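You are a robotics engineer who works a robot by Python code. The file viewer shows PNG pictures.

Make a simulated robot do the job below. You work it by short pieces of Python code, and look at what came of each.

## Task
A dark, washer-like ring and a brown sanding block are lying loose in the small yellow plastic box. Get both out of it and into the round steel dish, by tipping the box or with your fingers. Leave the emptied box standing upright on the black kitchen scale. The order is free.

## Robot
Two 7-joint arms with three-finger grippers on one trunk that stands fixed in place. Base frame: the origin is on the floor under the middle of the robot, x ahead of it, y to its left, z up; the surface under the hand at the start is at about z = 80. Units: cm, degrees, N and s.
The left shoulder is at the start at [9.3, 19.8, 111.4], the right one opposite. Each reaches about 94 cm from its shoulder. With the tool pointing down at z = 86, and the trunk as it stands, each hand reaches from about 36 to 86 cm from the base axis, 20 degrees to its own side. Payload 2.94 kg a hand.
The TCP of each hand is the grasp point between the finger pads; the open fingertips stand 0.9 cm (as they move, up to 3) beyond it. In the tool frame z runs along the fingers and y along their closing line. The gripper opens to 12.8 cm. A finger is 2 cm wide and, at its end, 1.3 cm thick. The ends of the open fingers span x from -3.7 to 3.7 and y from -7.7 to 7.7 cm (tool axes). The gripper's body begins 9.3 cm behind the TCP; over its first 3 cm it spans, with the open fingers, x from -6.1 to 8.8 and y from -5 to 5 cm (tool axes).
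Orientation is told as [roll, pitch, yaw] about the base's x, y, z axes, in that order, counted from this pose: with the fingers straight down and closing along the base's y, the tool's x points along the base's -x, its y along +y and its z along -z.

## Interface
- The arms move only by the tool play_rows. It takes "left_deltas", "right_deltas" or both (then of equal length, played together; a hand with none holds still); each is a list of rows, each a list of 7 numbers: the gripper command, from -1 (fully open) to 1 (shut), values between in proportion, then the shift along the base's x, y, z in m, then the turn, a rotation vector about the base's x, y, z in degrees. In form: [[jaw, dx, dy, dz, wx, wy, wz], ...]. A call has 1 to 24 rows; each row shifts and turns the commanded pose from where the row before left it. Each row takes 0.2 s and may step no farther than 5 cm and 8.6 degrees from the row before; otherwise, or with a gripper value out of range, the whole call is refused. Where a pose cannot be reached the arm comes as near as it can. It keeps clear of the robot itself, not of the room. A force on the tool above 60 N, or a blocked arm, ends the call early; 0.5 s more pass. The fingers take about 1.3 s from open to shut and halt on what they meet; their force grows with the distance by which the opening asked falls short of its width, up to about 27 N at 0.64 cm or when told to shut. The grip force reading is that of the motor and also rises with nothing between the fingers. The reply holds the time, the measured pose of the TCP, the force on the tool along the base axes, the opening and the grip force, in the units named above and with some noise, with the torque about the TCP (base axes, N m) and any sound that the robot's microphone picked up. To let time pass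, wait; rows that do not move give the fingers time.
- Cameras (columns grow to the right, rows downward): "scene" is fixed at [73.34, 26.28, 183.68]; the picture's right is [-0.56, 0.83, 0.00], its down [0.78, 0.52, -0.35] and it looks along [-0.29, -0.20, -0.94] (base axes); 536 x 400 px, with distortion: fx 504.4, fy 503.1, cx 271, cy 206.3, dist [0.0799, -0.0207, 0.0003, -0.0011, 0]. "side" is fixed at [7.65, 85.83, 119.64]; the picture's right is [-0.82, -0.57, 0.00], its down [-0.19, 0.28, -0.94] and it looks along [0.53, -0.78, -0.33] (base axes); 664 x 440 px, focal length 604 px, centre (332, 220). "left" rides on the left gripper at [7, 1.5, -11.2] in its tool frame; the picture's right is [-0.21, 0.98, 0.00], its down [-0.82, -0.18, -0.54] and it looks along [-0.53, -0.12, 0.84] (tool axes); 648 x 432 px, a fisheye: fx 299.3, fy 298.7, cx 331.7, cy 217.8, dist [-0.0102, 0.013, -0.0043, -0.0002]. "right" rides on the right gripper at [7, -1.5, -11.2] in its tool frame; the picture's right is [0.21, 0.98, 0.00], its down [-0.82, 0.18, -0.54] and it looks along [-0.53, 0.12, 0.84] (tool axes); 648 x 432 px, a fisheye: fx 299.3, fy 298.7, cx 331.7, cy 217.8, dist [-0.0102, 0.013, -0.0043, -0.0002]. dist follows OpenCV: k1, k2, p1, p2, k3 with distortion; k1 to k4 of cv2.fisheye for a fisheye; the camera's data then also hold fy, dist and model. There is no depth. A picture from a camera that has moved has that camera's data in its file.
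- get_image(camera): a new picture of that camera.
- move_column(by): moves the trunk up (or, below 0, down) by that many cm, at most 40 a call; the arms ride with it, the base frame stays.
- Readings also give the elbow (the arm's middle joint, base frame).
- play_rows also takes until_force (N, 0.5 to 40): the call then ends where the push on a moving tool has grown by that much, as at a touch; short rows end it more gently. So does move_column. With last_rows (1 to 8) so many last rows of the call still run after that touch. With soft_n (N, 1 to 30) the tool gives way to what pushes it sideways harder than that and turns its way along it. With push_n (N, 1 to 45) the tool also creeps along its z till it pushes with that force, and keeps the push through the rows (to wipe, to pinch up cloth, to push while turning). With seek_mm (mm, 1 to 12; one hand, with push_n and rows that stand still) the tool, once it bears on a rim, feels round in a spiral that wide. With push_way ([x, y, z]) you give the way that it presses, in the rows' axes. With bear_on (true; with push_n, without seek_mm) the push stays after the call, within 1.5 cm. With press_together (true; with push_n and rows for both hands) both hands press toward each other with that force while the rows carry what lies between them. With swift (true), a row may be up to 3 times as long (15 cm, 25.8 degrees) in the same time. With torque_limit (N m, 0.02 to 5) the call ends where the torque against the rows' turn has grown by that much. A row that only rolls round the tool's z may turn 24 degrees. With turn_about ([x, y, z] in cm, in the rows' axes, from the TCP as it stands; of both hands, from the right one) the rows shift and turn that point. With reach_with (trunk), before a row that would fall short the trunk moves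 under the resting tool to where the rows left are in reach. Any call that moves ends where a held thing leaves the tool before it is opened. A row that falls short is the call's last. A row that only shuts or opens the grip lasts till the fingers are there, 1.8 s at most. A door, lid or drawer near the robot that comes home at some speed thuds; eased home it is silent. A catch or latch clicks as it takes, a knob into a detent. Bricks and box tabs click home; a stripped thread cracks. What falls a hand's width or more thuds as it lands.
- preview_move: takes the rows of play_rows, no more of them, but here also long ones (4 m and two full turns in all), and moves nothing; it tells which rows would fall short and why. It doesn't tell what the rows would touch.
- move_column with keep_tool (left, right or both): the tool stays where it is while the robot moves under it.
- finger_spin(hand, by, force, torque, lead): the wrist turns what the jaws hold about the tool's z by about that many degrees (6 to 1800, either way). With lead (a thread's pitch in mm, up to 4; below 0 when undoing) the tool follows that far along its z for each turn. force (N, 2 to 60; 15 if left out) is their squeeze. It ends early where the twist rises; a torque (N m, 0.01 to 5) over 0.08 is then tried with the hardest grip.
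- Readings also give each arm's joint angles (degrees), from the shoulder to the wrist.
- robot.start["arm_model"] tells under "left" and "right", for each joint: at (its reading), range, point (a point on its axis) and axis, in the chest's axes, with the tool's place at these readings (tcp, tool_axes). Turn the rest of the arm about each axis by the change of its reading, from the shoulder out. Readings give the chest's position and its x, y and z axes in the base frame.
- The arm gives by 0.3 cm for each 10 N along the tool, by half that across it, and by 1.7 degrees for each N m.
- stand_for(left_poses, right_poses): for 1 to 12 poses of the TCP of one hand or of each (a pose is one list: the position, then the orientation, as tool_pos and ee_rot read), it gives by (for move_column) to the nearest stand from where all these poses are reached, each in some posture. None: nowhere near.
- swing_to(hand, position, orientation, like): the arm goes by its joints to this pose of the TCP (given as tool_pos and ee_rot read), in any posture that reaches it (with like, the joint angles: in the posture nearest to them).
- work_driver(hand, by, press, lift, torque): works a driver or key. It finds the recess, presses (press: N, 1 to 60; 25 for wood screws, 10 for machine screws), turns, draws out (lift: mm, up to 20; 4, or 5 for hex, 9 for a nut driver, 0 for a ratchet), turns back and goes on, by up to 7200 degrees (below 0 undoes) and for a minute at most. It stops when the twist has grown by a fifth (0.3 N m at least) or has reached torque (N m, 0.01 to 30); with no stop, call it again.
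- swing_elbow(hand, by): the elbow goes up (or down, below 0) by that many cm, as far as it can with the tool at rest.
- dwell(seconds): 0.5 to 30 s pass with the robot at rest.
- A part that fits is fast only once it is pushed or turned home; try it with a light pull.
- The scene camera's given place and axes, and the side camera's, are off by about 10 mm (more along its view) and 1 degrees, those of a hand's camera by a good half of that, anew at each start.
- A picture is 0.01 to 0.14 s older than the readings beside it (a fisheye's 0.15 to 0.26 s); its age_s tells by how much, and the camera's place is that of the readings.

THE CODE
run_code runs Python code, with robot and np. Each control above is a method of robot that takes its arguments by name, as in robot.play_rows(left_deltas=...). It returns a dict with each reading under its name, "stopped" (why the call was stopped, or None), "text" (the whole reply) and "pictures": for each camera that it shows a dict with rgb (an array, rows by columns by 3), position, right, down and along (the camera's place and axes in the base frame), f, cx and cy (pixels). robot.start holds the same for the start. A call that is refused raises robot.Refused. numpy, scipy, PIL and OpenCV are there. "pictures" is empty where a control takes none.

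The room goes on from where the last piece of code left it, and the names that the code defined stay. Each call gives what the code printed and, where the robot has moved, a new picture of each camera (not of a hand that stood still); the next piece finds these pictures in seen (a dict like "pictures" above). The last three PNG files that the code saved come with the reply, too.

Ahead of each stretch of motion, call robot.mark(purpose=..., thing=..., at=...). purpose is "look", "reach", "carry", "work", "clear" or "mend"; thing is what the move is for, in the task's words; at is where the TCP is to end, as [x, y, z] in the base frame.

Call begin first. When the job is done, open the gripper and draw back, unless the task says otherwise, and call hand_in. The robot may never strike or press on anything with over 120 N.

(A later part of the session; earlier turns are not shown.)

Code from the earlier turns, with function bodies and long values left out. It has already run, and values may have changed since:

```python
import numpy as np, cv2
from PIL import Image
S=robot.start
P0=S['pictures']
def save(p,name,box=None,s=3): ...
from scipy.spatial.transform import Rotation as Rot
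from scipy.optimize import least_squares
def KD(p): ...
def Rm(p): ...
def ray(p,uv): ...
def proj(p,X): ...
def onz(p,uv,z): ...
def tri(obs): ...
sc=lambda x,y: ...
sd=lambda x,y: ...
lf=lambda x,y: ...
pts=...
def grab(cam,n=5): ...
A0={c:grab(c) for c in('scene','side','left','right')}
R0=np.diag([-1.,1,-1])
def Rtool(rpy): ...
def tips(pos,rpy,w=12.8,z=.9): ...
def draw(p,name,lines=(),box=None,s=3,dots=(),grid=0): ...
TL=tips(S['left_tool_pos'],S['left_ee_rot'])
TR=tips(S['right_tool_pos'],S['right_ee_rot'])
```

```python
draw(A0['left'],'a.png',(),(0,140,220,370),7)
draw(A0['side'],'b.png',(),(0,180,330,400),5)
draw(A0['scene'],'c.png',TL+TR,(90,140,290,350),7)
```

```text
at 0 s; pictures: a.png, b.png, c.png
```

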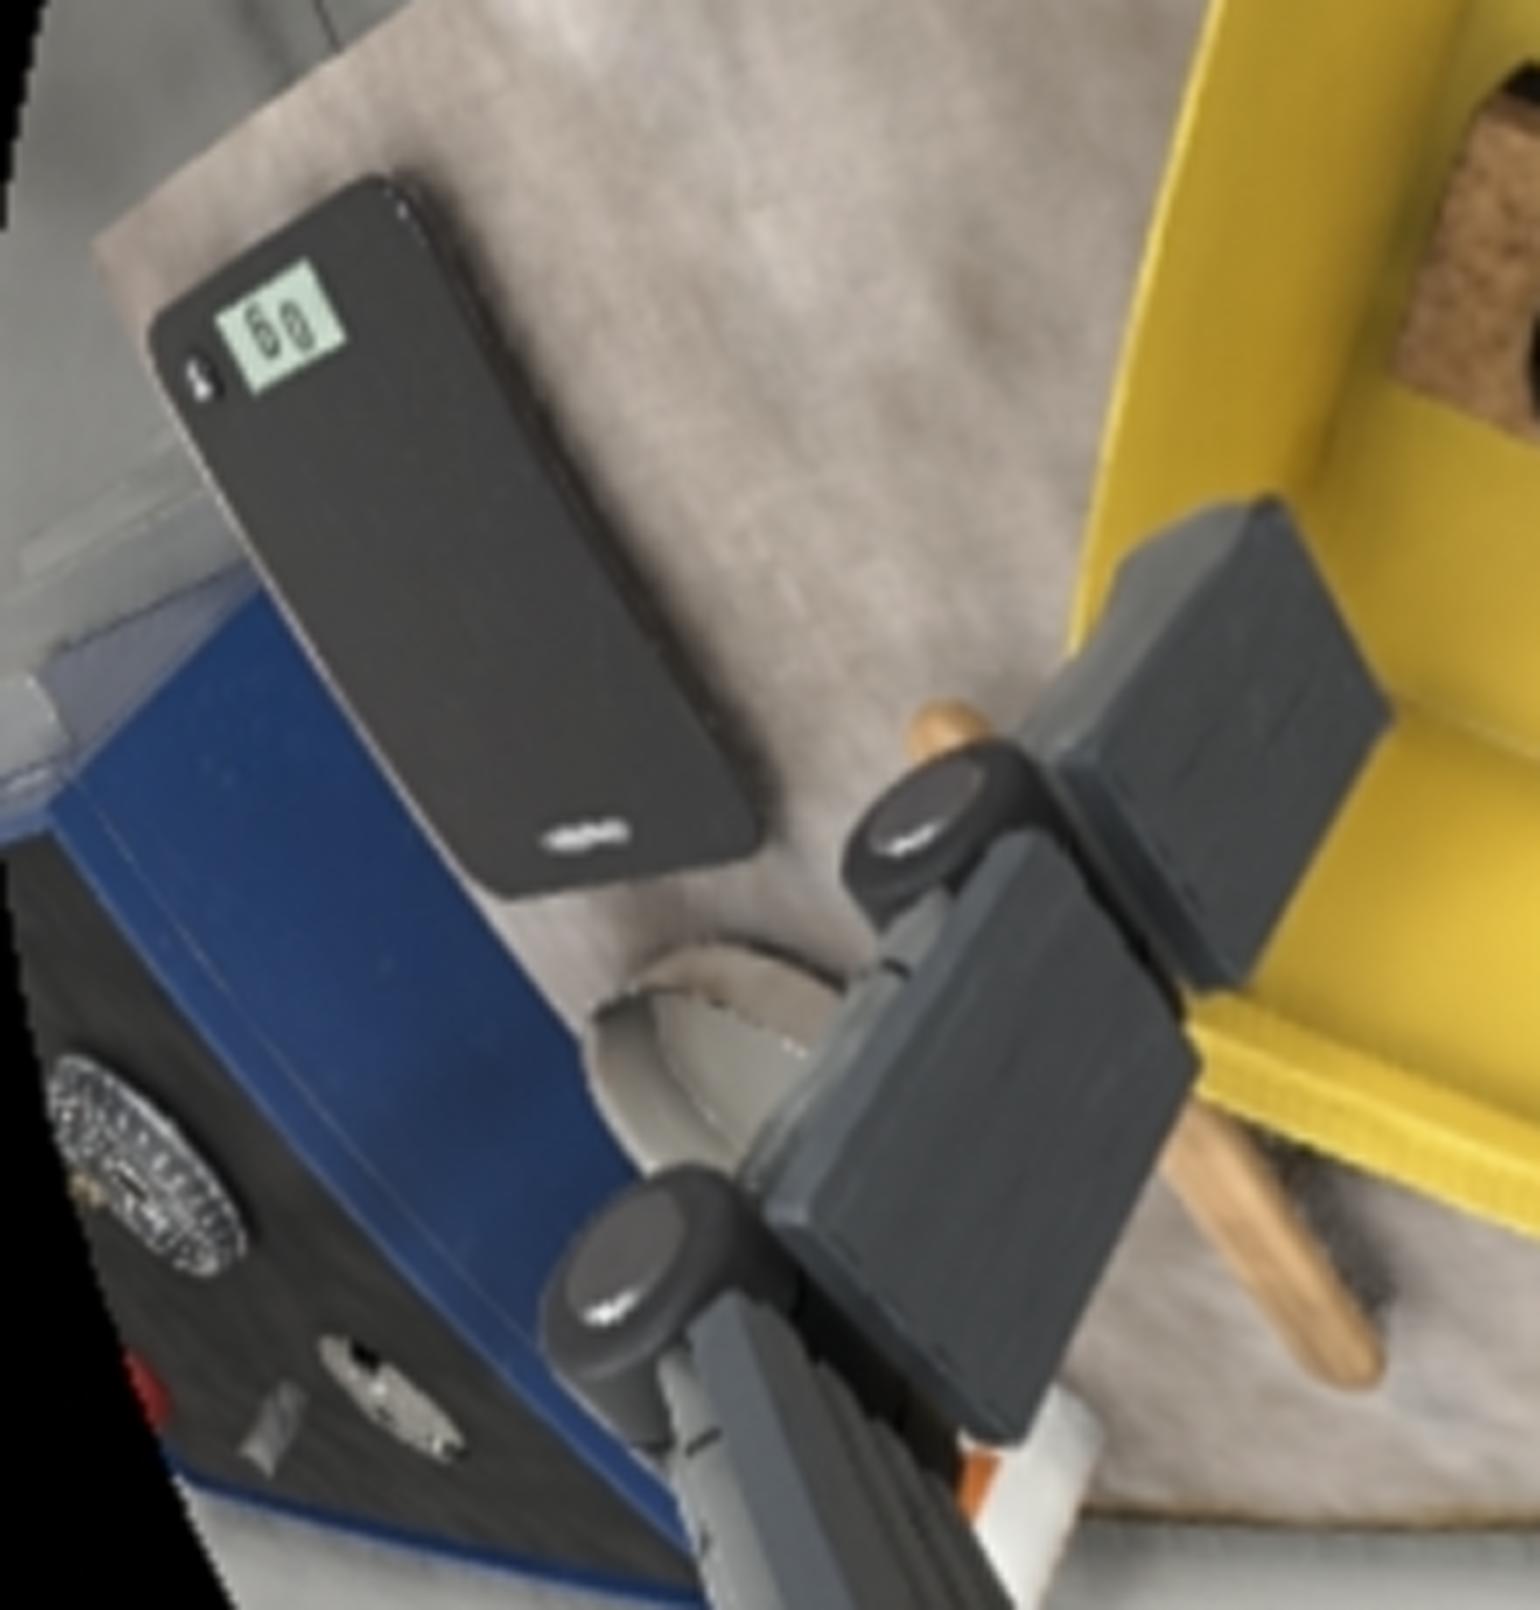

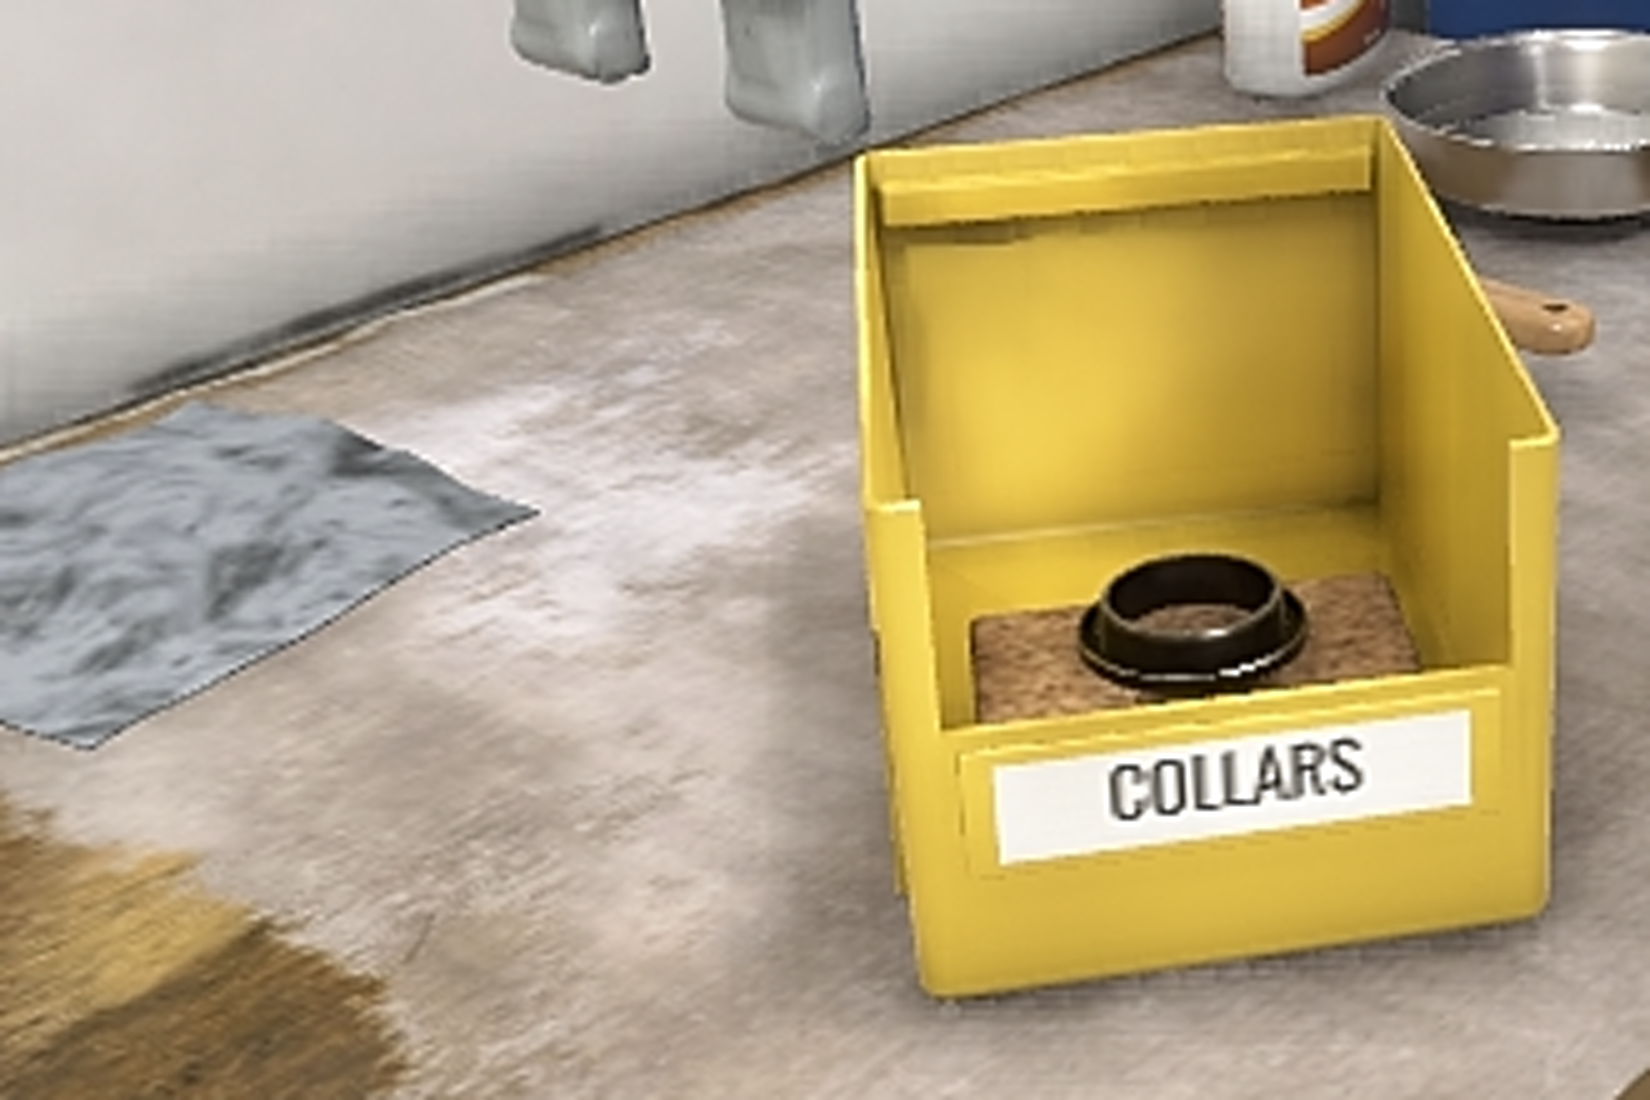

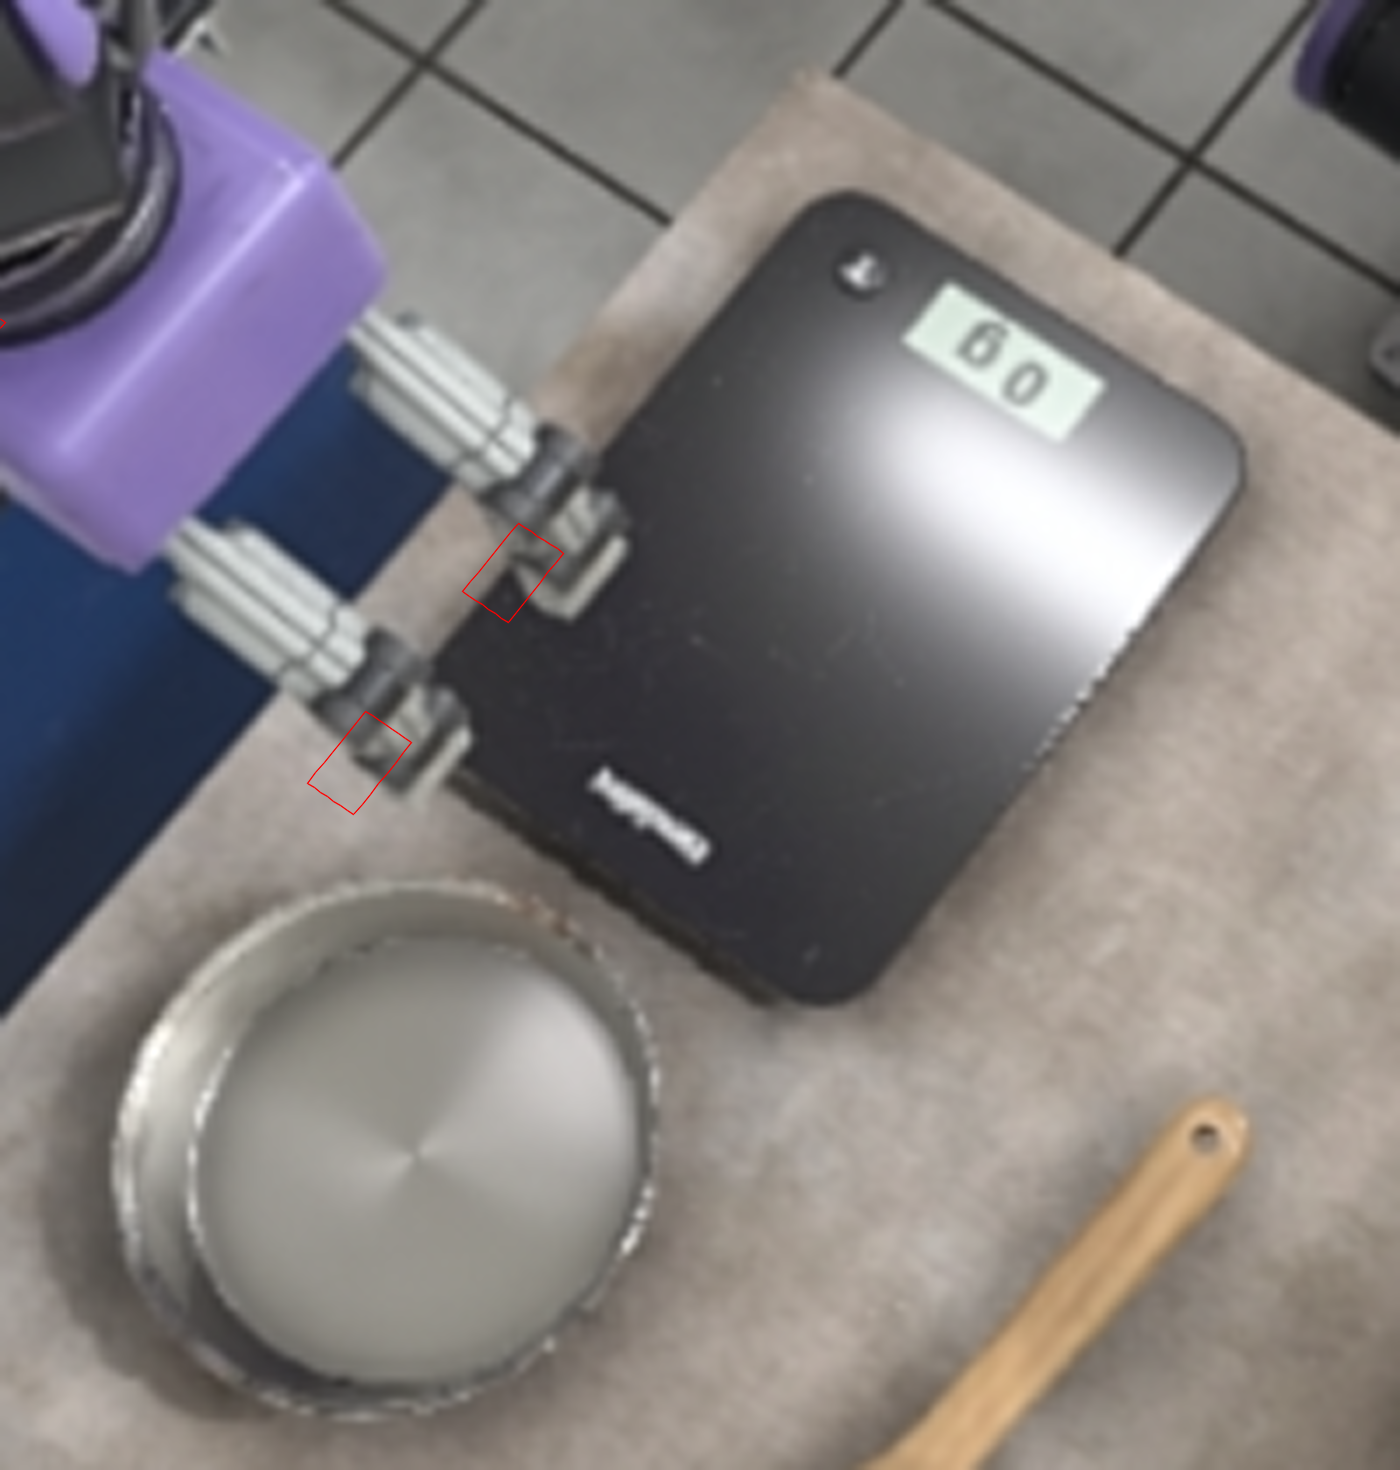

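```python
def cr(cam,x0,y0,s): return lambda x,y,sg=.6:(cam,np.array([x0+(x+.5)/s-.5,y0+(y+.5)/s-.5]),sg)
sc=cr('scene',0,130,3);sc8=cr('scene',280,280,8);sc7=cr('scene',90,140,7)
sd=cr('side',140,150,4);sd5=cr('side',0,180,5);sdf=cr('side',60,40,5)
lf=cr('left',120,70,4);lf7=cr('left',0,140,7)
rt=cr('right',240,0,4);rtf=cr('right',120,100,4)
VIEW=dict(A0); CAMOF={c:c for c in A0}
def corr(p,e):
    q=dict(p);R=Rm(p); u,_,vt=np.linalg.svd(R);R=u@vt
    q['position']=np.array(p['position'])+R.T@e[:3]
    R2=Rot.from_rotvec(np.radians(e[3:])).as_matrix().T@R
    q['right'],q['down'],q['along']=R2; return q
free={
'ring':[sc8(760,553),sd5(1193,596),lf(472,510)],
'hole':[sc7(1205,1136),sd(685,366),rt(1050,533)],
'd1':[sc7(948,283),sd(1312,341),lf7(213,317)],
'd2':[sc7(1107,383),sd(1250,386),lf7(305,257)],
'd3':[sc7(1062,443),sd(1203,376),lf7(349,339)],
'd4':[sc7(902,342),sd(1266,333),lf7(254,397)],
'logo':[sc7(650,817,1),sd(904,278,1),lf7(585,835,1),rt(495,396,1)],
'rag1':[sd5(540,512),lf(730,938)],
'rag2':[sd5(92,748),lf(1050,855)],
'lab1':[sd5(993,768),lf(768,312)],'lab2':[sd5(1001,865),lf(762,338)],
'dishc':[sc7(415,1157),rt(428,712)],
'cab':[sdf(1130,507,1),lf7(45,815,1.5)],
}
free['lab1'],free['lab2']=[sd5(993,768),lf(762,338)],[sd5(1001,865),lf(768,312)]
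free['lab3']=[sd5(1470,710),lf(414,175)];free['lab4']=[sd5(1470,803),lf(437,155)]
# box frame: u toward back (closed end), v to the left ; origin at centre on table
def boxpt(m,u,v,z):
    a=np.radians(m['ba']);return np.array([m['bx']+u*np.cos(a)-v*np.sin(a),m['by']+u*np.sin(a)+v*np.cos(a),m['zt']+z])
def blkpt(m,u,v,z):
    a=np.radians(m['ka']);return np.array([m['kx']+u*np.cos(a)-v*np.sin(a),m['ky']+u*np.sin(a)+v*np.cos(a),m['zt']+z])
def tp(hand,m,x,sg):
    return Rtool(S[hand+'_ee_rot'])@np.array([x,sg*m['fy'],m['fz']])+S[hand+'_tool_pos']
M0=dict(zt=(80,1),bx=(57,9),by=(35,9),ba=(-42,20),L=(23,9),W=(14,9),H=(12.5,9),lip=(7,9),ear=(1.2,2),kx=(55,9),ky=(36,9),ka=(-42,20),kw=(6,9),kl=(11,9),kh=(3.5,9),fy=(6.45,.15),fz=(.9,.1),fw=(1,.08),fx=(2.7,.08),tx=(38,9),ty=(-15,9))
mod=[
(lambda m:boxpt(m,-m['L']/2+.1,-m['W']/2+.1,m['H']),[sc8(1132,86),sd5(1558,437),lf(234,222)]),
(lambda m:boxpt(m,-m['L']/2+.1,m['W']/2-.1,m['H']),[sc8(1380,770),sd5(868,509),lf(823,497)]),
(lambda m:boxpt(m,m['L']/2-.1,-m['W']/2+.1,m['H']),[sc8(120,333),sd5(1385,116),rt(1335,700)]),
(lambda m:boxpt(m,m['L']/2-.1,m['W']/2-.1,m['H']),[sd5(858,153),lf(505,1021),rt(1372,992)]),
(lambda m:boxpt(m,-m['L']/2+.1,-m['W']/2+.1,0.1),[sd5(1548,910,1),lf(420,122,1),rt(1485,347,1)]),
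(lambda m:boxpt(m,-m['L']/2+.1,m['W']/2-.1,0.1),[sd5(922,996,1),lf(812,305,1)]),
(lambda m:boxpt(m,m['L']/2-.1,-m['W']/2+.1,0.1),[rt(1153,578,1)]),
(lambda m:boxpt(m,-m['L']/2+.1,-m['W']/2+m['ear'],m['lip']),[sc8(1080,178,1),sd5(1510,665,1),lf(362,178,1)]),
(lambda m:boxpt(m,-m['L']/2+.1,m['W']/2-m['ear'],m['lip']),[sc8(1277,735,1),sd5(941,731,1),lf(788,378,1)]),
(lambda m:blkpt(m,m['kw']/2,-m['kl']/2,m['kh']),[sc8(562,362,1),sd5(1378,571,1),lf(314,495,1)]),
(lambda m:blkpt(m,m['kw']/2,m['kl']/2,m['kh']),[sc8(697,838,1),sd5(970,615,1),lf(600,624,1)]),
(lambda m:blkpt(m,-m['kw']/2,-m['kl']/2,m['kh']),[sc8(800,303,1)]),
(lambda m:blkpt(m,-m['kw']/2,m['kl']/2,m['kh']),[sc8(950,768,1)]),
(lambda m:blkpt(m,-m['kw']/2,-m['kl']/2,.3),[lf(394,314,1)]),
(lambda m:blkpt(m,-m['kw']/2,m['kl']/2,.3),[lf(681,450,1)]),
(lambda m:np.array([m['tx'],m['ty'],m['zt']]),[sc7(808,65,1),sd(1474,340,1),lf7(88,240,1)]),
(lambda m:tp('left',m,m['fw'],-1),[lf(250,563,1),sdf(982,627,1)]),
(lambda m:tp('left',m,-m['fw'],-1),[lf(317,687,1),sdf(907,615,1)]),
(lambda m:tp('left',m,m['fx']+m['fw'],1),[lf(1338,102,1),sdf(571,825,1)]),
(lambda m:tp('left',m,m['fx']-m['fw'],1),[lf(1347,285,1)]),
(lambda m:tp('left',m,-m['fx']+m['fw'],1),[lf(1347,552,1),sdf(350,768,1)]),
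(lambda m:tp('left',m,-m['fx']-m['fw'],1),[lf(1343,685,1)]),
(lambda m:tp('right',m,m['fw'],-1),[rtf(320,298,1)]),
(lambda m:tp('right',m,-m['fw'],-1),[rtf(322,449,1)]),
(lambda m:tp('right',m,m['fx']+m['fw'],1),[rtf(1468,308,1)]),
(lambda m:tp('right',m,m['fx']-m['fw'],1),[rtf(1405,450,1)]),
(lambda m:tp('right',m,-m['fx']+m['fw'],1),[rtf(1297,658,1)]),
(lambda m:tp('right',m,-m['fx']-m['fw'],1),[rtf(1240,762,1)]),
]
cams=['scene','side','left','right']
def BA(verbose=True):
    global E,M,F
    mk=list(M0);fk=list(free)
    x0=np.r_[np.zeros(24),[M0[k][0] for k in mk],np.concatenate([tri([(VIEW[c],uv) for c,uv,_ in free[k]])[0] for k in fk])]
    sig=np.r_[[.8,.8,1.3,.7,.7,.7]*2,[.45,.45,.6,.45,.45,.45]*2]
    def un(x):
        return {c:x[6*i:6*i+6] for i,c in enumerate(cams)},dict(zip(mk,x[24:24+len(mk)])),dict(zip(fk,x[24+len(mk):].reshape(-1,3)))
    def res(x,pr=False):
        E,m,F=un(x);C={v:corr(VIEW[v],E[CAMOF[v]]) for v in VIEW}
        r=[x[:24]/sig,[(m[k]-M0[k][0])/M0[k][1] for k in mk]]
        for k,X,obs in [(k,F[k],free[k]) for k in fk]+[(i,f(m),o) for i,(f,o) in enumerate(mod)]:
            for c,uv,sg in obs:
                e=proj(C[c],X)[0]-uv; r.append(e/sg)
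                if pr and np.abs(e).max()>1.2: print(k,c,e)
        return np.concatenate(r)
    s=least_squares(res,x0,loss='soft_l1',f_scale=2); res(s.x,verbose)
    E,M,F=un(s.x); sdv=np.sqrt(np.diag(np.linalg.inv(s.jac.T@s.jac)))
    print('cost',s.cost);print(E);print({k:(round(float(M[k]),2),round(float(sdv[24+i]),2)) for i,k in enumerate(mk)});print(F)
BA()
```

```text
cab side [  1.15 -56.49]
cab left [ 1.92 -0.6 ]
2 right [0.63 1.71]
4 side [1.56 0.13]
4 left [-2.77 -1.84]
4 right [ 0.62 -2.15]
5 side [-1.65  0.36]
5 left [3.56 2.22]
6 right [-2.12 -0.86]
17 left [-0.08  1.45]
cost 156.26497420574617
{'scene': array([-0.07,  0.28,  1.15,  0.3 , -1.12, -0.47]), 'side': array([ 0.34, -0.8 , -0.16, -0.7 ,  0.19, -0.51]), 'left': array([ 0.72,  0.02,  0.85, -0.39,  0.61,  0.04]), 'right': array([-0.12, -0.28,  0.3 ,  0.48,  0.29,  0.55])}
{'zt': (79.96, 0.19), 'bx': (57.27, 0.09), 'by': (34.24, 0.07), 'ba': (-41.2, 0.19), 'L': (23.16, 0.11), 'W': (14.97, 0.07), 'H': (12.32, 0.11), 'lip': (6.77, 0.12), 'ear': (1.18, 0.06), 'kx': (55.76, 0.11), 'ky': (35.61, 0.09), 'ka': (-41.33, 0.54), 'kw': (6.0, 0.14), 'kl': (10.77, 0.11), 'kh': (3.06, 0.15), 'fy': (6.46, 0.05), 'fz': (0.87, 0.1), 'fw': (1.0, 0.02), 'fx': (2.69, 0.03), 'tx': (38.77, 0.22), 'ty': (-17.96, 0.32)}
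{'ring': array([55.68, 35.55, 84.44]), 'hole': array([60.56, 13.29, 83.84]), 'd1': array([43.05, -9.01, 81.78]), 'd2': array([43.09, -2.84, 81.76]), 'd3': array([45.45, -2.96, 81.61]), 'd4': array([45.44, -9.14, 81.62]), 'logo': array([61.94, -5.95, 81.6 ]), 'rag1': array([81.72, 36.43, 79.77]), 'rag2': array([79.75, 51.56, 79.54]), 'lab1': array([51.78, 46.03, 85.91]), 'lab2': array([51.88, 45.99, 83.41]), 'dishc': array([73.41, -5.39, 81.  ]), 'cab': array([ 42.34,  41.74, 112.98]), 'lab3': array([44.89, 38.1 , 85.92]), 'lab4': array([44.89, 38.03, 83.48])}
at 0 s; pictures: none, as the robot has not moved
```

```python
free.pop('cab')
M0['tap']=(.3,1)
mod[4]=(lambda m:boxpt(m,-m['L']/2+.1+m['tap'],-m['W']/2+.1+m['tap'],0.1),mod[4][1])
mod[5]=(lambda m:boxpt(m,-m['L']/2+.1+m['tap'],m['W']/2-.1-m['tap'],0.1),mod[5][1])
mod[6]=(lambda m:boxpt(m,m['L']/2-.1-m['tap'],-m['W']/2+.1+m['tap'],0.1),mod[6][1])
mod[7]=(lambda m:boxpt(m,-m['L']/2+.1+m['tap']/2,-m['W']/2+m['ear'],m['lip']),mod[7][1])
mod[8]=(lambda m:boxpt(m,-m['L']/2+.1+m['tap']/2,m['W']/2-m['ear'],m['lip']),mod[8][1])
BA()
C={v:corr(VIEW[v],E[CAMOF[v]]) for v in VIEW}
def circ(c,r,n=40):
    t=np.linspace(0,2*np.pi,n);return np.c_[c[0]+r*np.cos(t),c[1]+r*np.sin(t),np.full(n,c[2])]
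def fitcirc(obs,x0,C=C):
    def res(x):
        r=[]
        for c,uv,_ in obs:
            P=proj(C[c],circ(x[:3],x[3],1500));r.append(np.linalg.norm(P-uv,axis=1).min())
        return r
    def res2(x): return [np.linalg.norm(onz(C[c],uv,x[2])[:2]-x[:2])-x[3] for c,uv,_ in obs]
    s=least_squares(res2,x0);return s.x,np.round(res(s.x),1)
rim=[sc7(112,1160),sc7(400,879),sc7(661,1110),sc7(370,1420),sc7(600,1310),sc7(180,970),rt(200,735),rt(430,527),rt(657,715),rt(430,936),sd(544,195),sd(853,190),sd(700,143),sd(700,240)]
DISH,e=fitcirc(rim,[73,-5,84,8]);print('dish rim',DISH,e)
bot=[sc7(195,1170),sc7(420,938),sc7(640,1140),sc7(400,1382),rt(248,700),rt(430,540),rt(608,700),rt(430,864),sd(700,207)]
DB,e=fitcirc(bot,[73,-5,80.5,6.5]);print('dish bottom',DB,e)
rg=[sc8(655,553),sc8(866,555),sc8(760,446),sc8(762,662),sd5(1101,598),sd5(1286,594),sd5(1193,553),sd5(1193,639),lf(402,500),lf(545,520),lf(472,446),lf(475,577)]
RG,e=fitcirc(rg,[55,35,84.5,2.5]);print('ring top',RG,e)
rf=[sc8(630,560),sc8(881,560),sc8(752,432),sc8(760,686),sd5(1078,636),sd5(1309,622),sd5(1193,680),lf(394,490),lf(566,500),lf(480,414)]
RF,e=fitcirc(rf,[55,35,83.5,3]);print('ring flange',RF,e)
for nm,L in dict(left=[sc7(1230,510),sc7(880,975),rt(870,10),rt(745,455)],far=[sc7(470,780),sc7(770,990),rt(270,405),rt(660,496)],right=[sc7(800,215),sc7(610,445),rt(297,5),rt(228,350)],near=[sc7(890,205),sc7(1215,415)],button=[sc7(862,272)]).items():
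    print(nm,[onz(C[c],uv,81.7)[:2] for c,uv,_ in L])
print('bottle',[onz(C[c],uv,80) for c,uv,_ in [rt(300,1020),rt(80,1040),sd(470,196)]])
print('bottle top',tri([(C['side'],(250,70)),(C['right'],(305,400))]))
def boxlines(m):
    L,W,H,t=m['L']/2,m['W']/2,m['H'],m['tap'];b=lambda *a:boxpt(m,*a)
    out=[[b(-L,-W,H),b(L,-W,H),b(L,W,H),b(-L,W,H)],[b(-L+t,-W+t,0),b(L-t,-W+t,0),b(L-t,W-t,0),b(-L+t,W-t,0),b(-L+t,-W+t,0)]]
    return out
def blklines(m):
    return [[blkpt(m,a*m['kw']/2,b*m['kl']/2,z) for a,b in((1,1),(1,-1),(-1,-1),(-1,1),(1,1))] for z in(.3,m['kh'])]
LL=boxlines(M)+blklines(M)+[circ(x[:3],x[3]) for x in(DISH,DB,RG,RF)]
draw(C['left'],'a.png',LL+TL,(0,70,400,350),4)
draw(C['side'],'b.png',LL+TL,(90,60,520,400),4)
draw(C['scene'],'c.png',LL+TL+TR,(0,130,536,400),3)
```

```text
2 right [0.53 1.48]
4 left [-1.29  0.27]
5 left [0.8 2.4]
17 left [0.19 1.28]
cost 30.23714634301059
{'scene': array([-0.13,  0.05,  0.95,  0.21, -1.12, -0.45]), 'side': array([ 0.18, -0.5 ,  0.03, -0.43,  0.31, -0.35]), 'left': array([ 0.72, -0.01,  0.73, -0.57,  0.6 ,  0.04]), 'right': array([-0.09, -0.32,  0.2 ,  0.32,  0.17,  0.61])}
{'zt': (79.96, 0.19), 'bx': (57.27, 0.09), 'by': (34.22, 0.07), 'ba': (-41.3, 0.18), 'L': (23.31, 0.1), 'W': (15.01, 0.07), 'H': (12.43, 0.11), 'lip': (6.8, 0.12), 'ear': (1.19, 0.06), 'kx': (55.8, 0.11), 'ky': (35.58, 0.09), 'ka': (-41.39, 0.54), 'kw': (5.97, 0.14), 'kl': (10.78, 0.1), 'kh': (3.2, 0.15), 'fy': (6.51, 0.05), 'fz': (0.87, 0.1), 'fw': (1.01, 0.02), 'fx': (2.71, 0.03), 'tx': (38.8, 0.22), 'ty': (-18.11, 0.31), 'tap': (0.29, 0.05)}
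{'ring': array([55.69, 35.53, 84.56]), 'hole': array([60.59, 13.23, 83.98]), 'd1': array([43.07, -9.05, 81.9 ]), 'd2': array([43.11, -2.88, 81.86]), 'd3': array([45.47, -3.  , 81.73]), 'd4': array([45.45, -9.19, 81.75]), 'logo': array([61.95, -5.99, 81.79]), 'rag1': array([81.51, 36.45, 80.13]), 'rag2': array([79.55, 51.52, 79.88]), 'lab1': array([51.79, 46.03, 86.02]), 'lab2': array([51.89, 45.99, 83.53]), 'dishc': array([73.44, -5.44, 81.14]), 'lab3': array([44.9 , 38.11, 86.01]), 'lab4': array([44.92, 38.04, 83.58])}
dish rim [73.47 -5.49 84.13  7.61] [0.4 1.1 0.3 0.3 1.1 1.3 0.1 0.1 0.1 0.7 0.4 0.4 0.2 0.2]
dish bottom [73.36 -5.4  81.17  6.31] [0.2 0.2 0.  0.2 0.3 0.4 0.3 0.2 0. ]
ring top [55.73 35.51 84.6   2.38] [0.3 0.3 0.3 0.1 0.7 0.2 0.1 0.  0.5 0.1 0.2 0.2]
ring flange [55.69 35.55 83.77  2.9 ] [0.3 0.  0.3 0.2 0.  0.  0.2 0.1 0.1 0.7]
left [array([44.29,  2.52]), array([61.82,  2.43]), array([46.03,  2.39]), array([61.75,  2.48])]
far [array([ 64.  , -11.11]), array([63.98,  0.07]), array([ 63.76, -12.78]), array([63.88,  0.1 ])]
right [array([ 43.83, -14.35]), array([ 53.32, -14.39]), array([ 51.07, -14.49]), array([ 62.24, -14.39])]
near [array([ 41.95, -12.22]), array([41.99,  0.34])]
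button [array([ 44.3 , -11.55])]
bottle [array([88.95, -7.22, 80.  ]), array([ 92.2 , -16.49,  80.  ]), array([90.25, -7.75, 80.  ])]
bottle top (array([ 90.  ,  -7.21, 106.32]), [0.78, 0.78])
at 0 s; pictures: a.png, b.png, c.png
```

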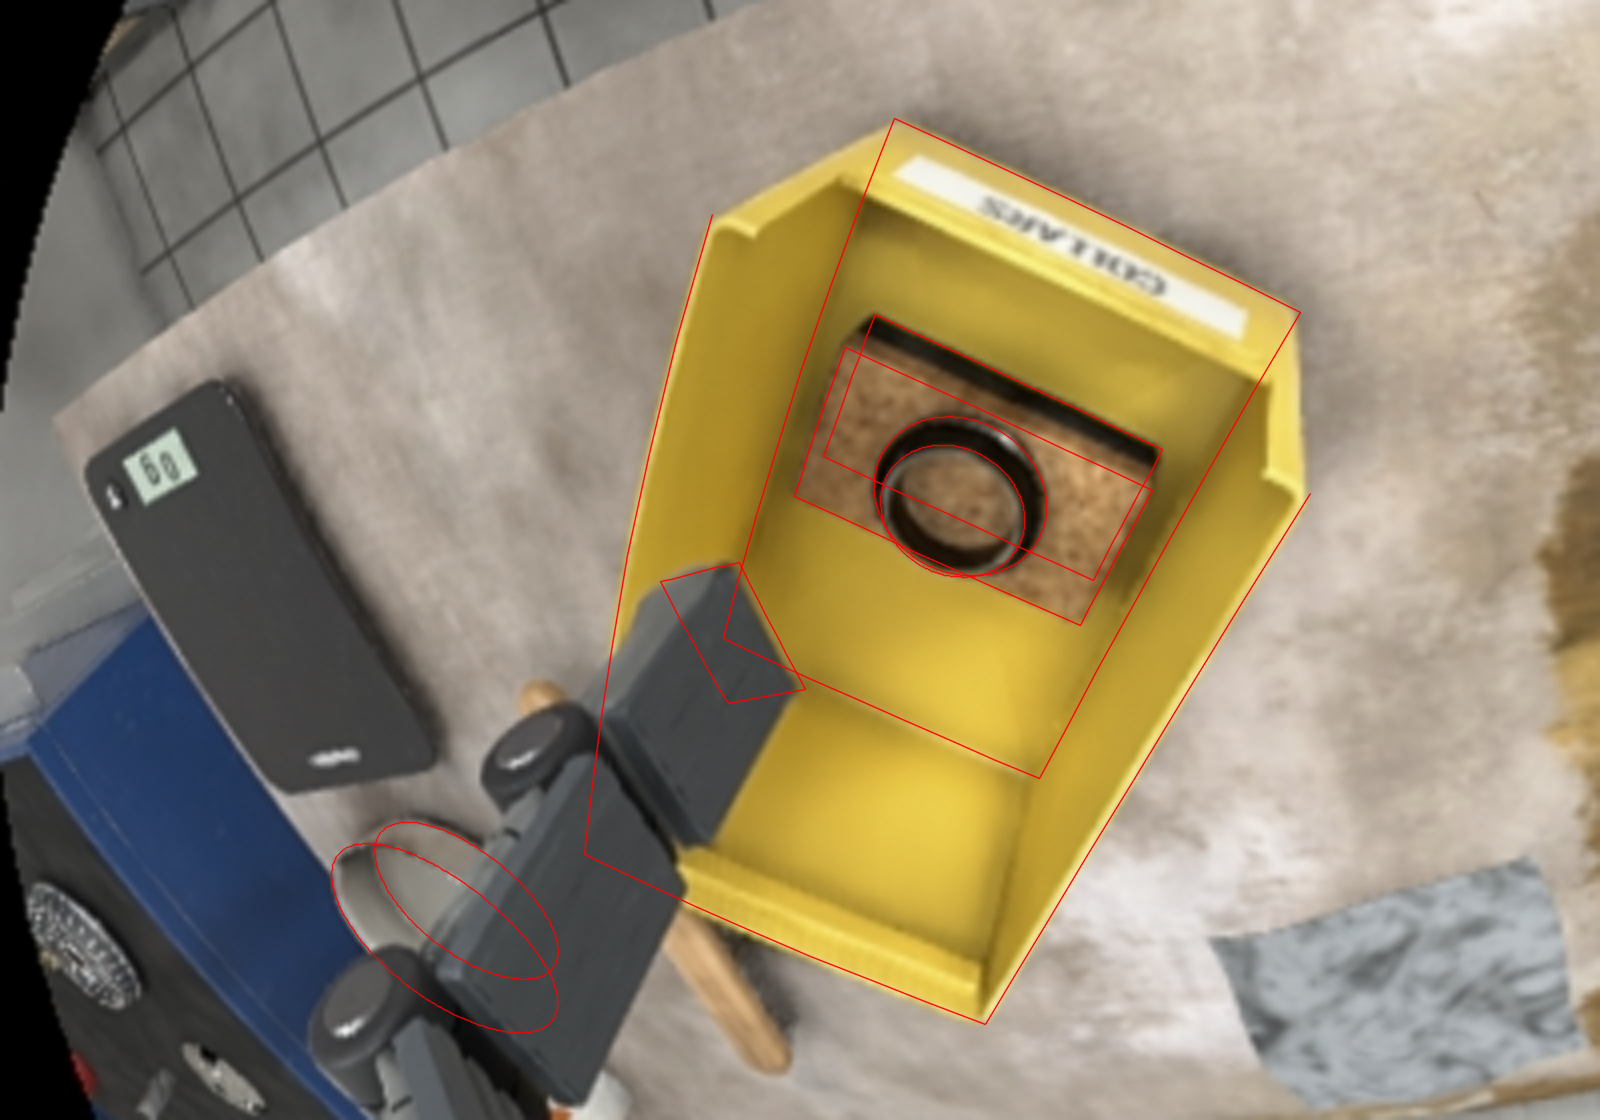

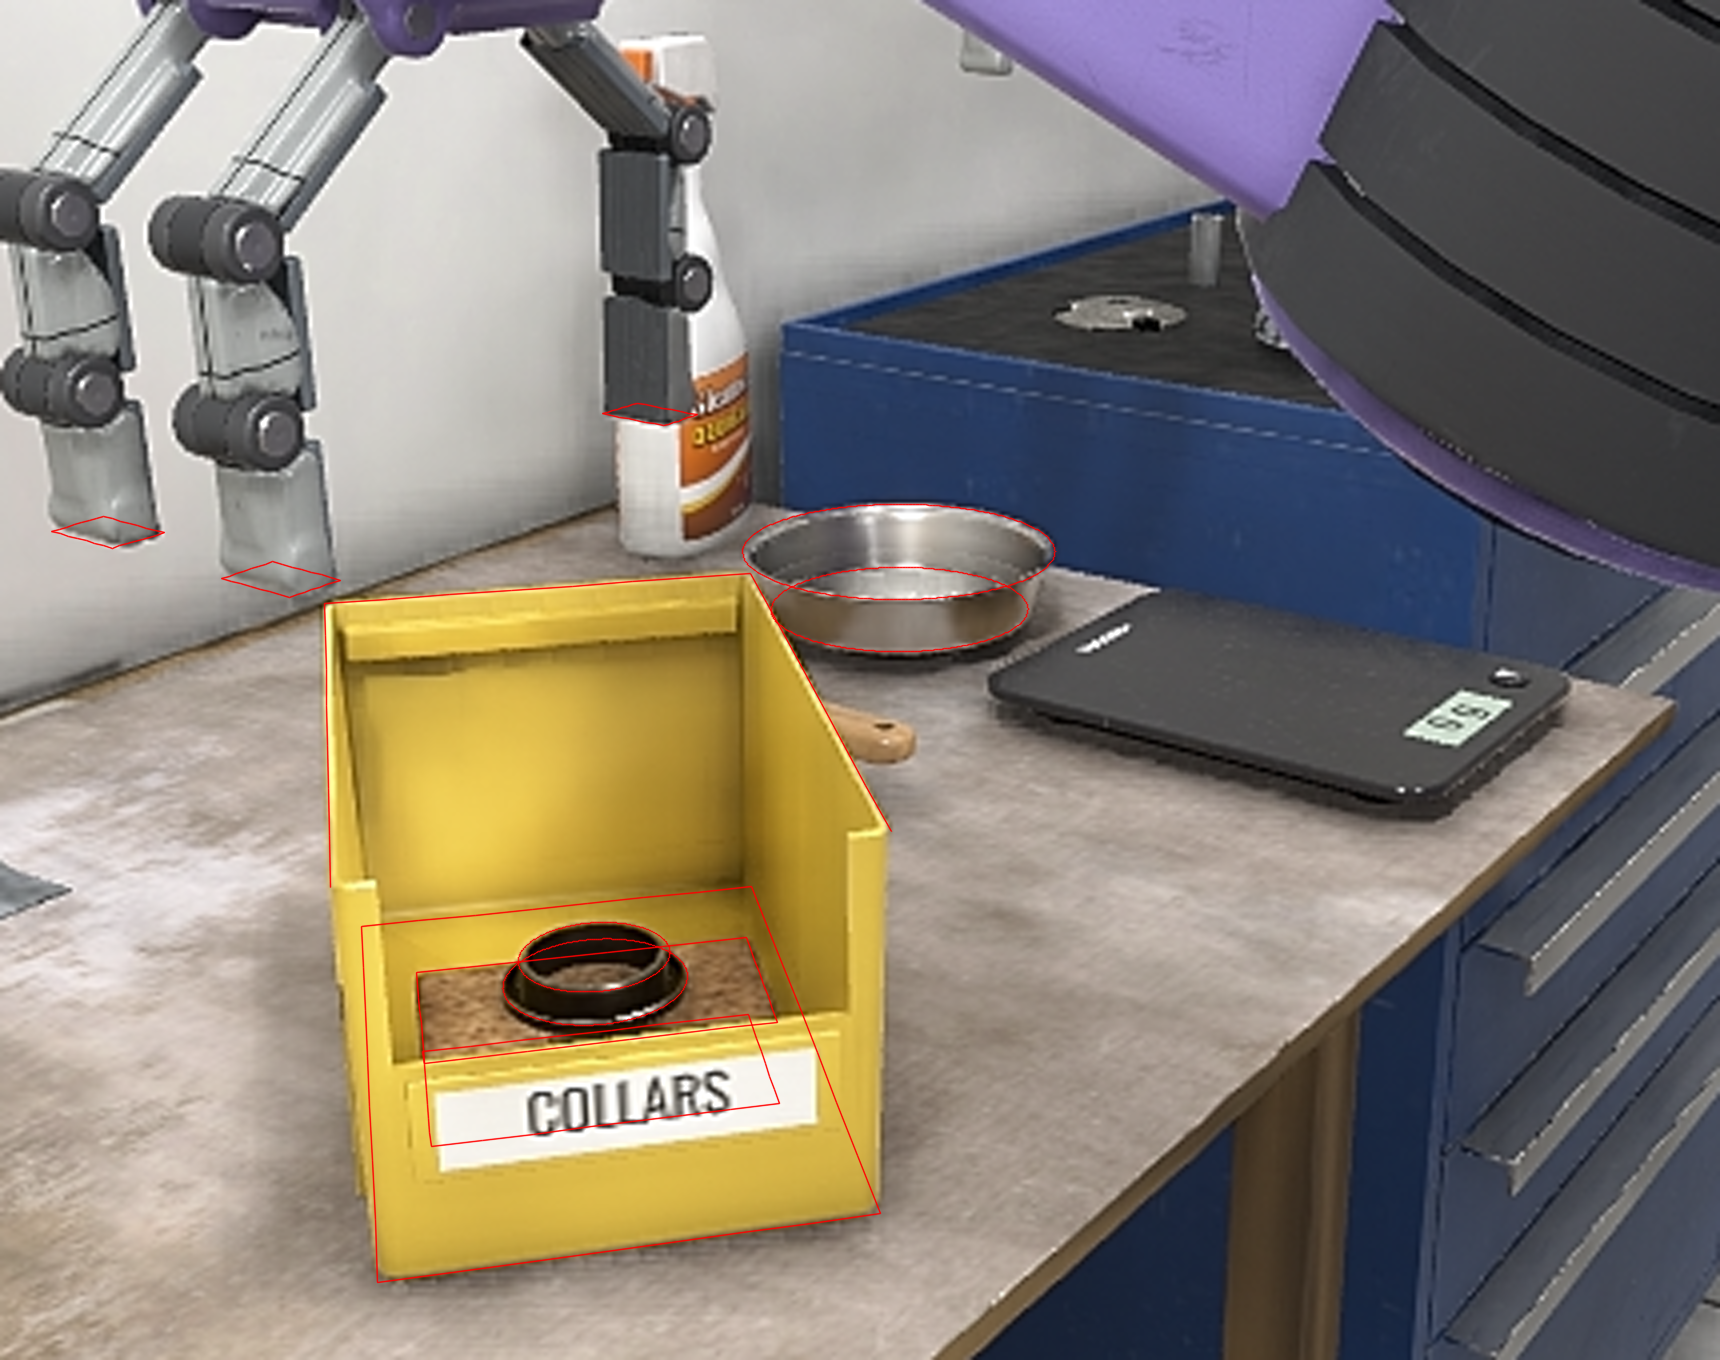

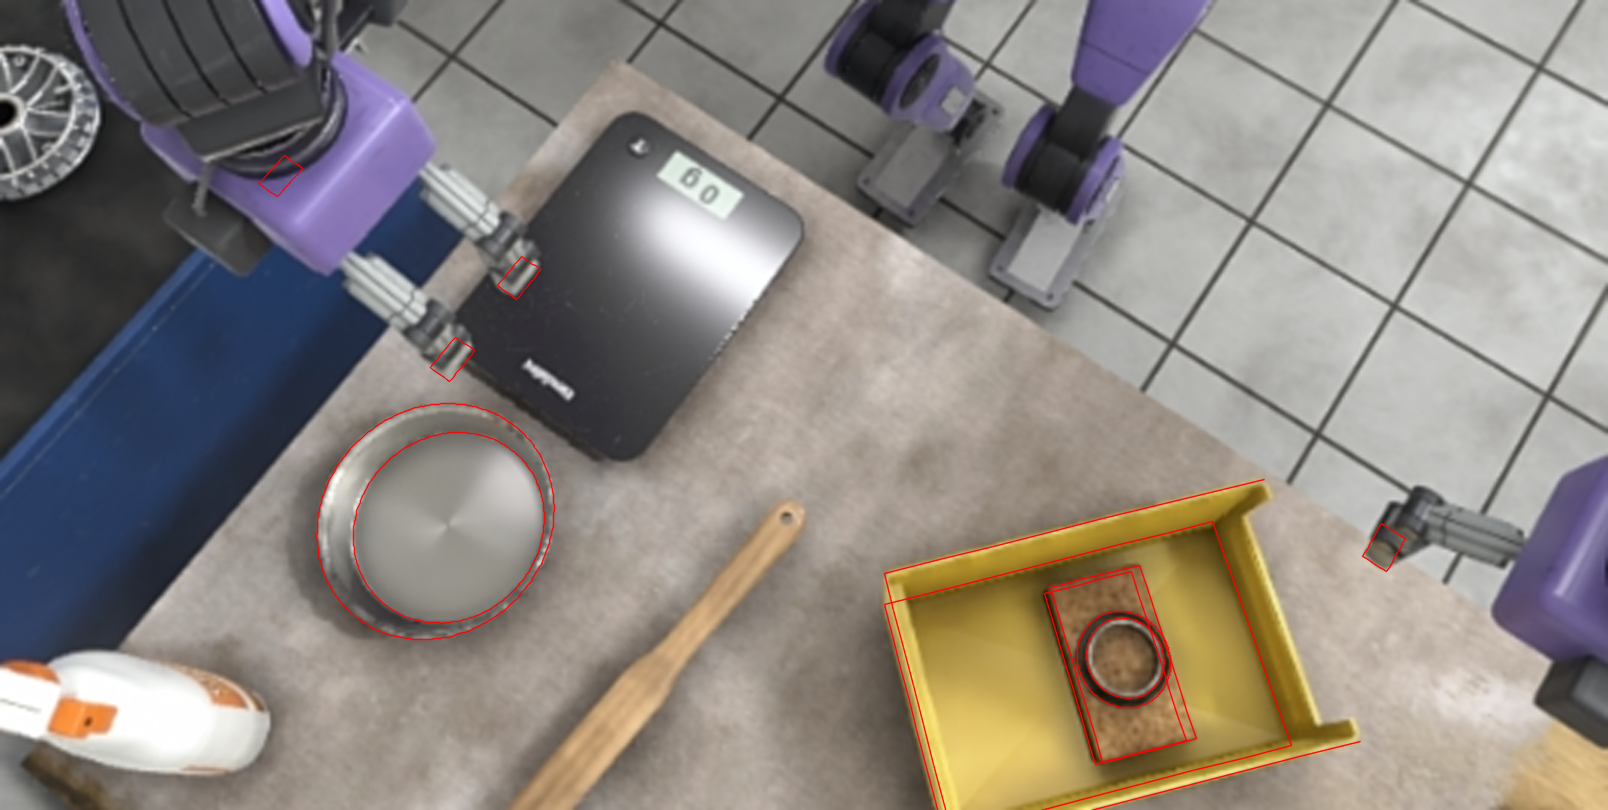

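```python
T=lambda obs:tri([(C[c],uv) for c,uv,_ in obs])
print('cabinet far corner',T([sdf(1130,507),rtf(265,812)]),'near',T([lf7(45,815),('right',np.array([180.,3]),1)]))
# rib tops on right wall
def onplane(p,uv,P,n):
    o,d=ray(p,uv);return o+d*((P-o)@n)/(d@n)
a=np.radians(M['ba']);U=np.array([np.cos(a),np.sin(a),0]);V=np.array([-np.sin(a),np.cos(a),0]);B0=boxpt(M,0,0,0)
for q in (rt(1355,660),rt(1463,581),rt(1552,508)):
    X=onplane(C['right'],q[1],boxpt(M,0,-7.6,0),V);print('rib',(X-B0)@U,X[2])
last=dict(S)
def pose(h='right'): return np.array(last[h+'_tool_pos'],float),Rot.from_euler('xyz',last[h+'_ee_rot'],degrees=True)
def jaw(w): return float(np.clip(1-w/6.4,-1,1))
def RZ(a): return Rot.from_euler('z',a,degrees=True)
def mkrows(way,R1,j,n,start=None,rr=(0,1),blend=4,j0=None,jr=(0,1)):
    p0,Ra=start or pose()
    W=[p0]+[np.array(w,float) for w in way]; pts=[W[0]]
    for i in range(1,len(W)-1):
        a,b,c=W[i-1],W[i],W[i+1]
        la,lc=np.linalg.norm(a-b),np.linalg.norm(c-b)
        s=b+(a-b)/la*min(blend,la*(.5 if i>1 else .9));e=b+(c-b)/lc*min(blend,lc*(.5 if i<len(W)-2 else .9))
        pts+=[(1-t)**2*s+2*t*(1-t)*b+t*t*e for t in np.linspace(0,1,15)]
    pts=np.array(pts+[W[-1]]);d=np.r_[0,np.cumsum(np.linalg.norm(np.diff(pts,axis=0),axis=1)+1e-9)]
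    t=np.linspace(0,1,n+1);s=(1-np.cos(np.pi*t))/2
    P=np.c_[[np.interp(s*d[-1],d,pts[:,k]) for k in range(3)]].T
    rv=(R1*Ra.inv()).as_rotvec(degrees=True) if R1 is not None else np.zeros(3)
    f=np.clip((s-rr[0])/(rr[1]-rr[0]),0,1)
    g=np.clip((t-jr[0])/(jr[1]-jr[0]),0,1);J=np.full(n+1,j) if j0 is None else j0+(j-j0)*g
    rows=[[float(J[i+1]),*((P[i+1]-P[i])/100).tolist(),*(rv*(f[i+1]-f[i])).tolist()] for i in range(n)]
    A=np.array(rows);print('max step',(np.linalg.norm(A[:,1:4],axis=1).max()*100).round(2),np.linalg.norm(A[:,4:],axis=1).max().round(2))
    return rows
def play(rows,**k):
    global last
    r=robot.play_rows(right_deltas=rows,**k);last=r
    print({a:r[a] for a in r if a in('stopped','clock') or (a.startswith('right') ) or 'sound' in a or 'heard' in a});return r
G=boxpt(M,0,-7.32,10.3)
Rg=Rot.from_rotvec(U*1.3,degrees=True)*RZ(M['ba'])
print(G,Rg.as_euler('xyz',degrees=True),'tool z',Rg.as_matrix()@R0[:,2],V)
r1=mkrows([G+[1,-4,11],G+[0,0,8]],Rg,jaw(5),14,j0=-1,jr=(0,.7))
print(robot.preview_move(right_deltas=r1+[[.2,0,0,-.08,0,0,0],[1,0,0,.07,0,0,0],[1,(46.9-G[0])/100,(-6-G[1])/100,0,0,0,-48.7],[1,0,0,-.052,0,0,0],[0,0,0,.08,0,0,0],[0,.07,.02,0,0,0,90],[0,0,0,-.14,0,0,0],[0,0,0,.16,0,0,0],[0,.19,0,0,0,0,0],[0,0,0,-.17,0,0,0]])['text'])
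```

```text
cabinet far corner (array([ 98.57, -28.27,  87.84]), [0.04, 0.04]) near (array([ 53.22, -28.12,  88.13]), [0.12, 0.12])
rib 9.703758827575033 91.34512868349691
rib 3.9891949166755083 91.42445496061836
rib -1.6834389463027881 91.32417639135072
[52.44 28.72 90.26] [  1.3   0.  -41.3] tool z [ 0.01  0.02 -1.  ] [0.66 0.75 0.  ]
max step 4.63 4.59
every row is in reach
at 0 s; pictures: scene, side
```

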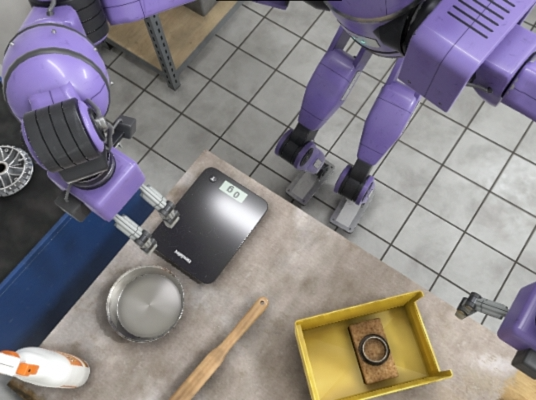

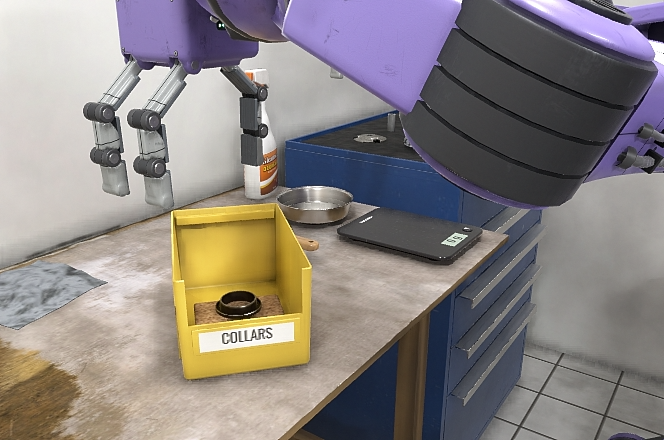

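```python
G=boxpt(M,0.2,-7.32,10.3)
robot.mark(purpose='reach',thing='small yellow plastic box',at=G.round(1).tolist())
r1=mkrows([G+[1,-4,11],G+[0,0,7.5]],Rg,jaw(5),14,j0=-1,jr=(0,.7))
r=play(r1); print(r['text'])
def look(cs=('scene','side','right'),n=3): return {c:corr(grab(c,n),E[c]) for c in cs}
C1=look()
tr=tips(last['right_tool_pos'],last['right_ee_rot'],last['right_width'],2.9)
LL=boxlines(M)+blklines(M)+[circ(x[:3],x[3]) for x in(DISH,DB,RG,RF)]
draw(C1['right'],'a.png',LL+tr,None,2.5)
draw(C1['side'],'b.png',LL+tr,(140,40,420,400),4)
```

```text
max step 4.64 4.59
{'stopped': "stopped in row 5 (right hand): the arm was blocked (arm near the robot's body); the commanded pose is now the measured one", 'clock': 1.3, 'right_tool_pos': [63.01, -6.17, 107.81], 'right_ee_rot': [-0.1, -0.1, -3.9], 'right_force': [0.5, -0.1, -0.3], 'right_moment': [0.03, 0.02, 0.01], 'right_width': 8.85, 'right_grasp_force': 0.0, 'right_joint angles': [122.7, 53.4, -56.8, 85.0, -84.2, 111.2, -114.8], 'right_elbow': [45.27, -32.04, 119.32], "right joints allow a turn about the tool's z of": [10.0, -50.0]}
clock: 1.3
left_tool_pos: [47.25, 48.38, 105.69]
left_ee_rot: [0.1, 0.0, 0.0]
left_force: [-0.1, 0.1, 0.1]
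left_moment: [0.0, 0.03, -0.01]
left_width: 12.8
left_grasp_force: 0.1
left_joint angles: [23.7, 97.9, 33.8, 97.8, 99.0, -112.5, 18.5]
left_elbow: [16.88, 55.4, 116.04]
right_tool_pos: [63.01, -6.17, 107.81]
right_ee_rot: [-0.1, -0.1, -3.9]
right_force: [0.5, -0.1, -0.3]
right_moment: [0.03, 0.02, 0.01]
right_width: 8.85
right_grasp_force: 0.0
right_joint angles: [122.7, 53.4, -56.8, 85.0, -84.2, 111.2, -114.8]
right_elbow: [45.27, -32.04, 119.32]
right joints allow a turn about the tool's z of: [10.0, -50.0]
trunk travel left (down, up): [-33.3, 21.4]
chest position: [6.73, -0.11, 112.84]
chest axes: [[0.8397, 0.0003, -0.5431], [0.0, 1.0, 0.0005], [0.5431, -0.0004, 0.8397]]
stops so far: 1
stopped in row 5 (right hand): the arm was blocked (arm near the robot's body); the commanded pose is now the measured one
at 1 s; pictures: scene, right, side, a.png, b.png
```

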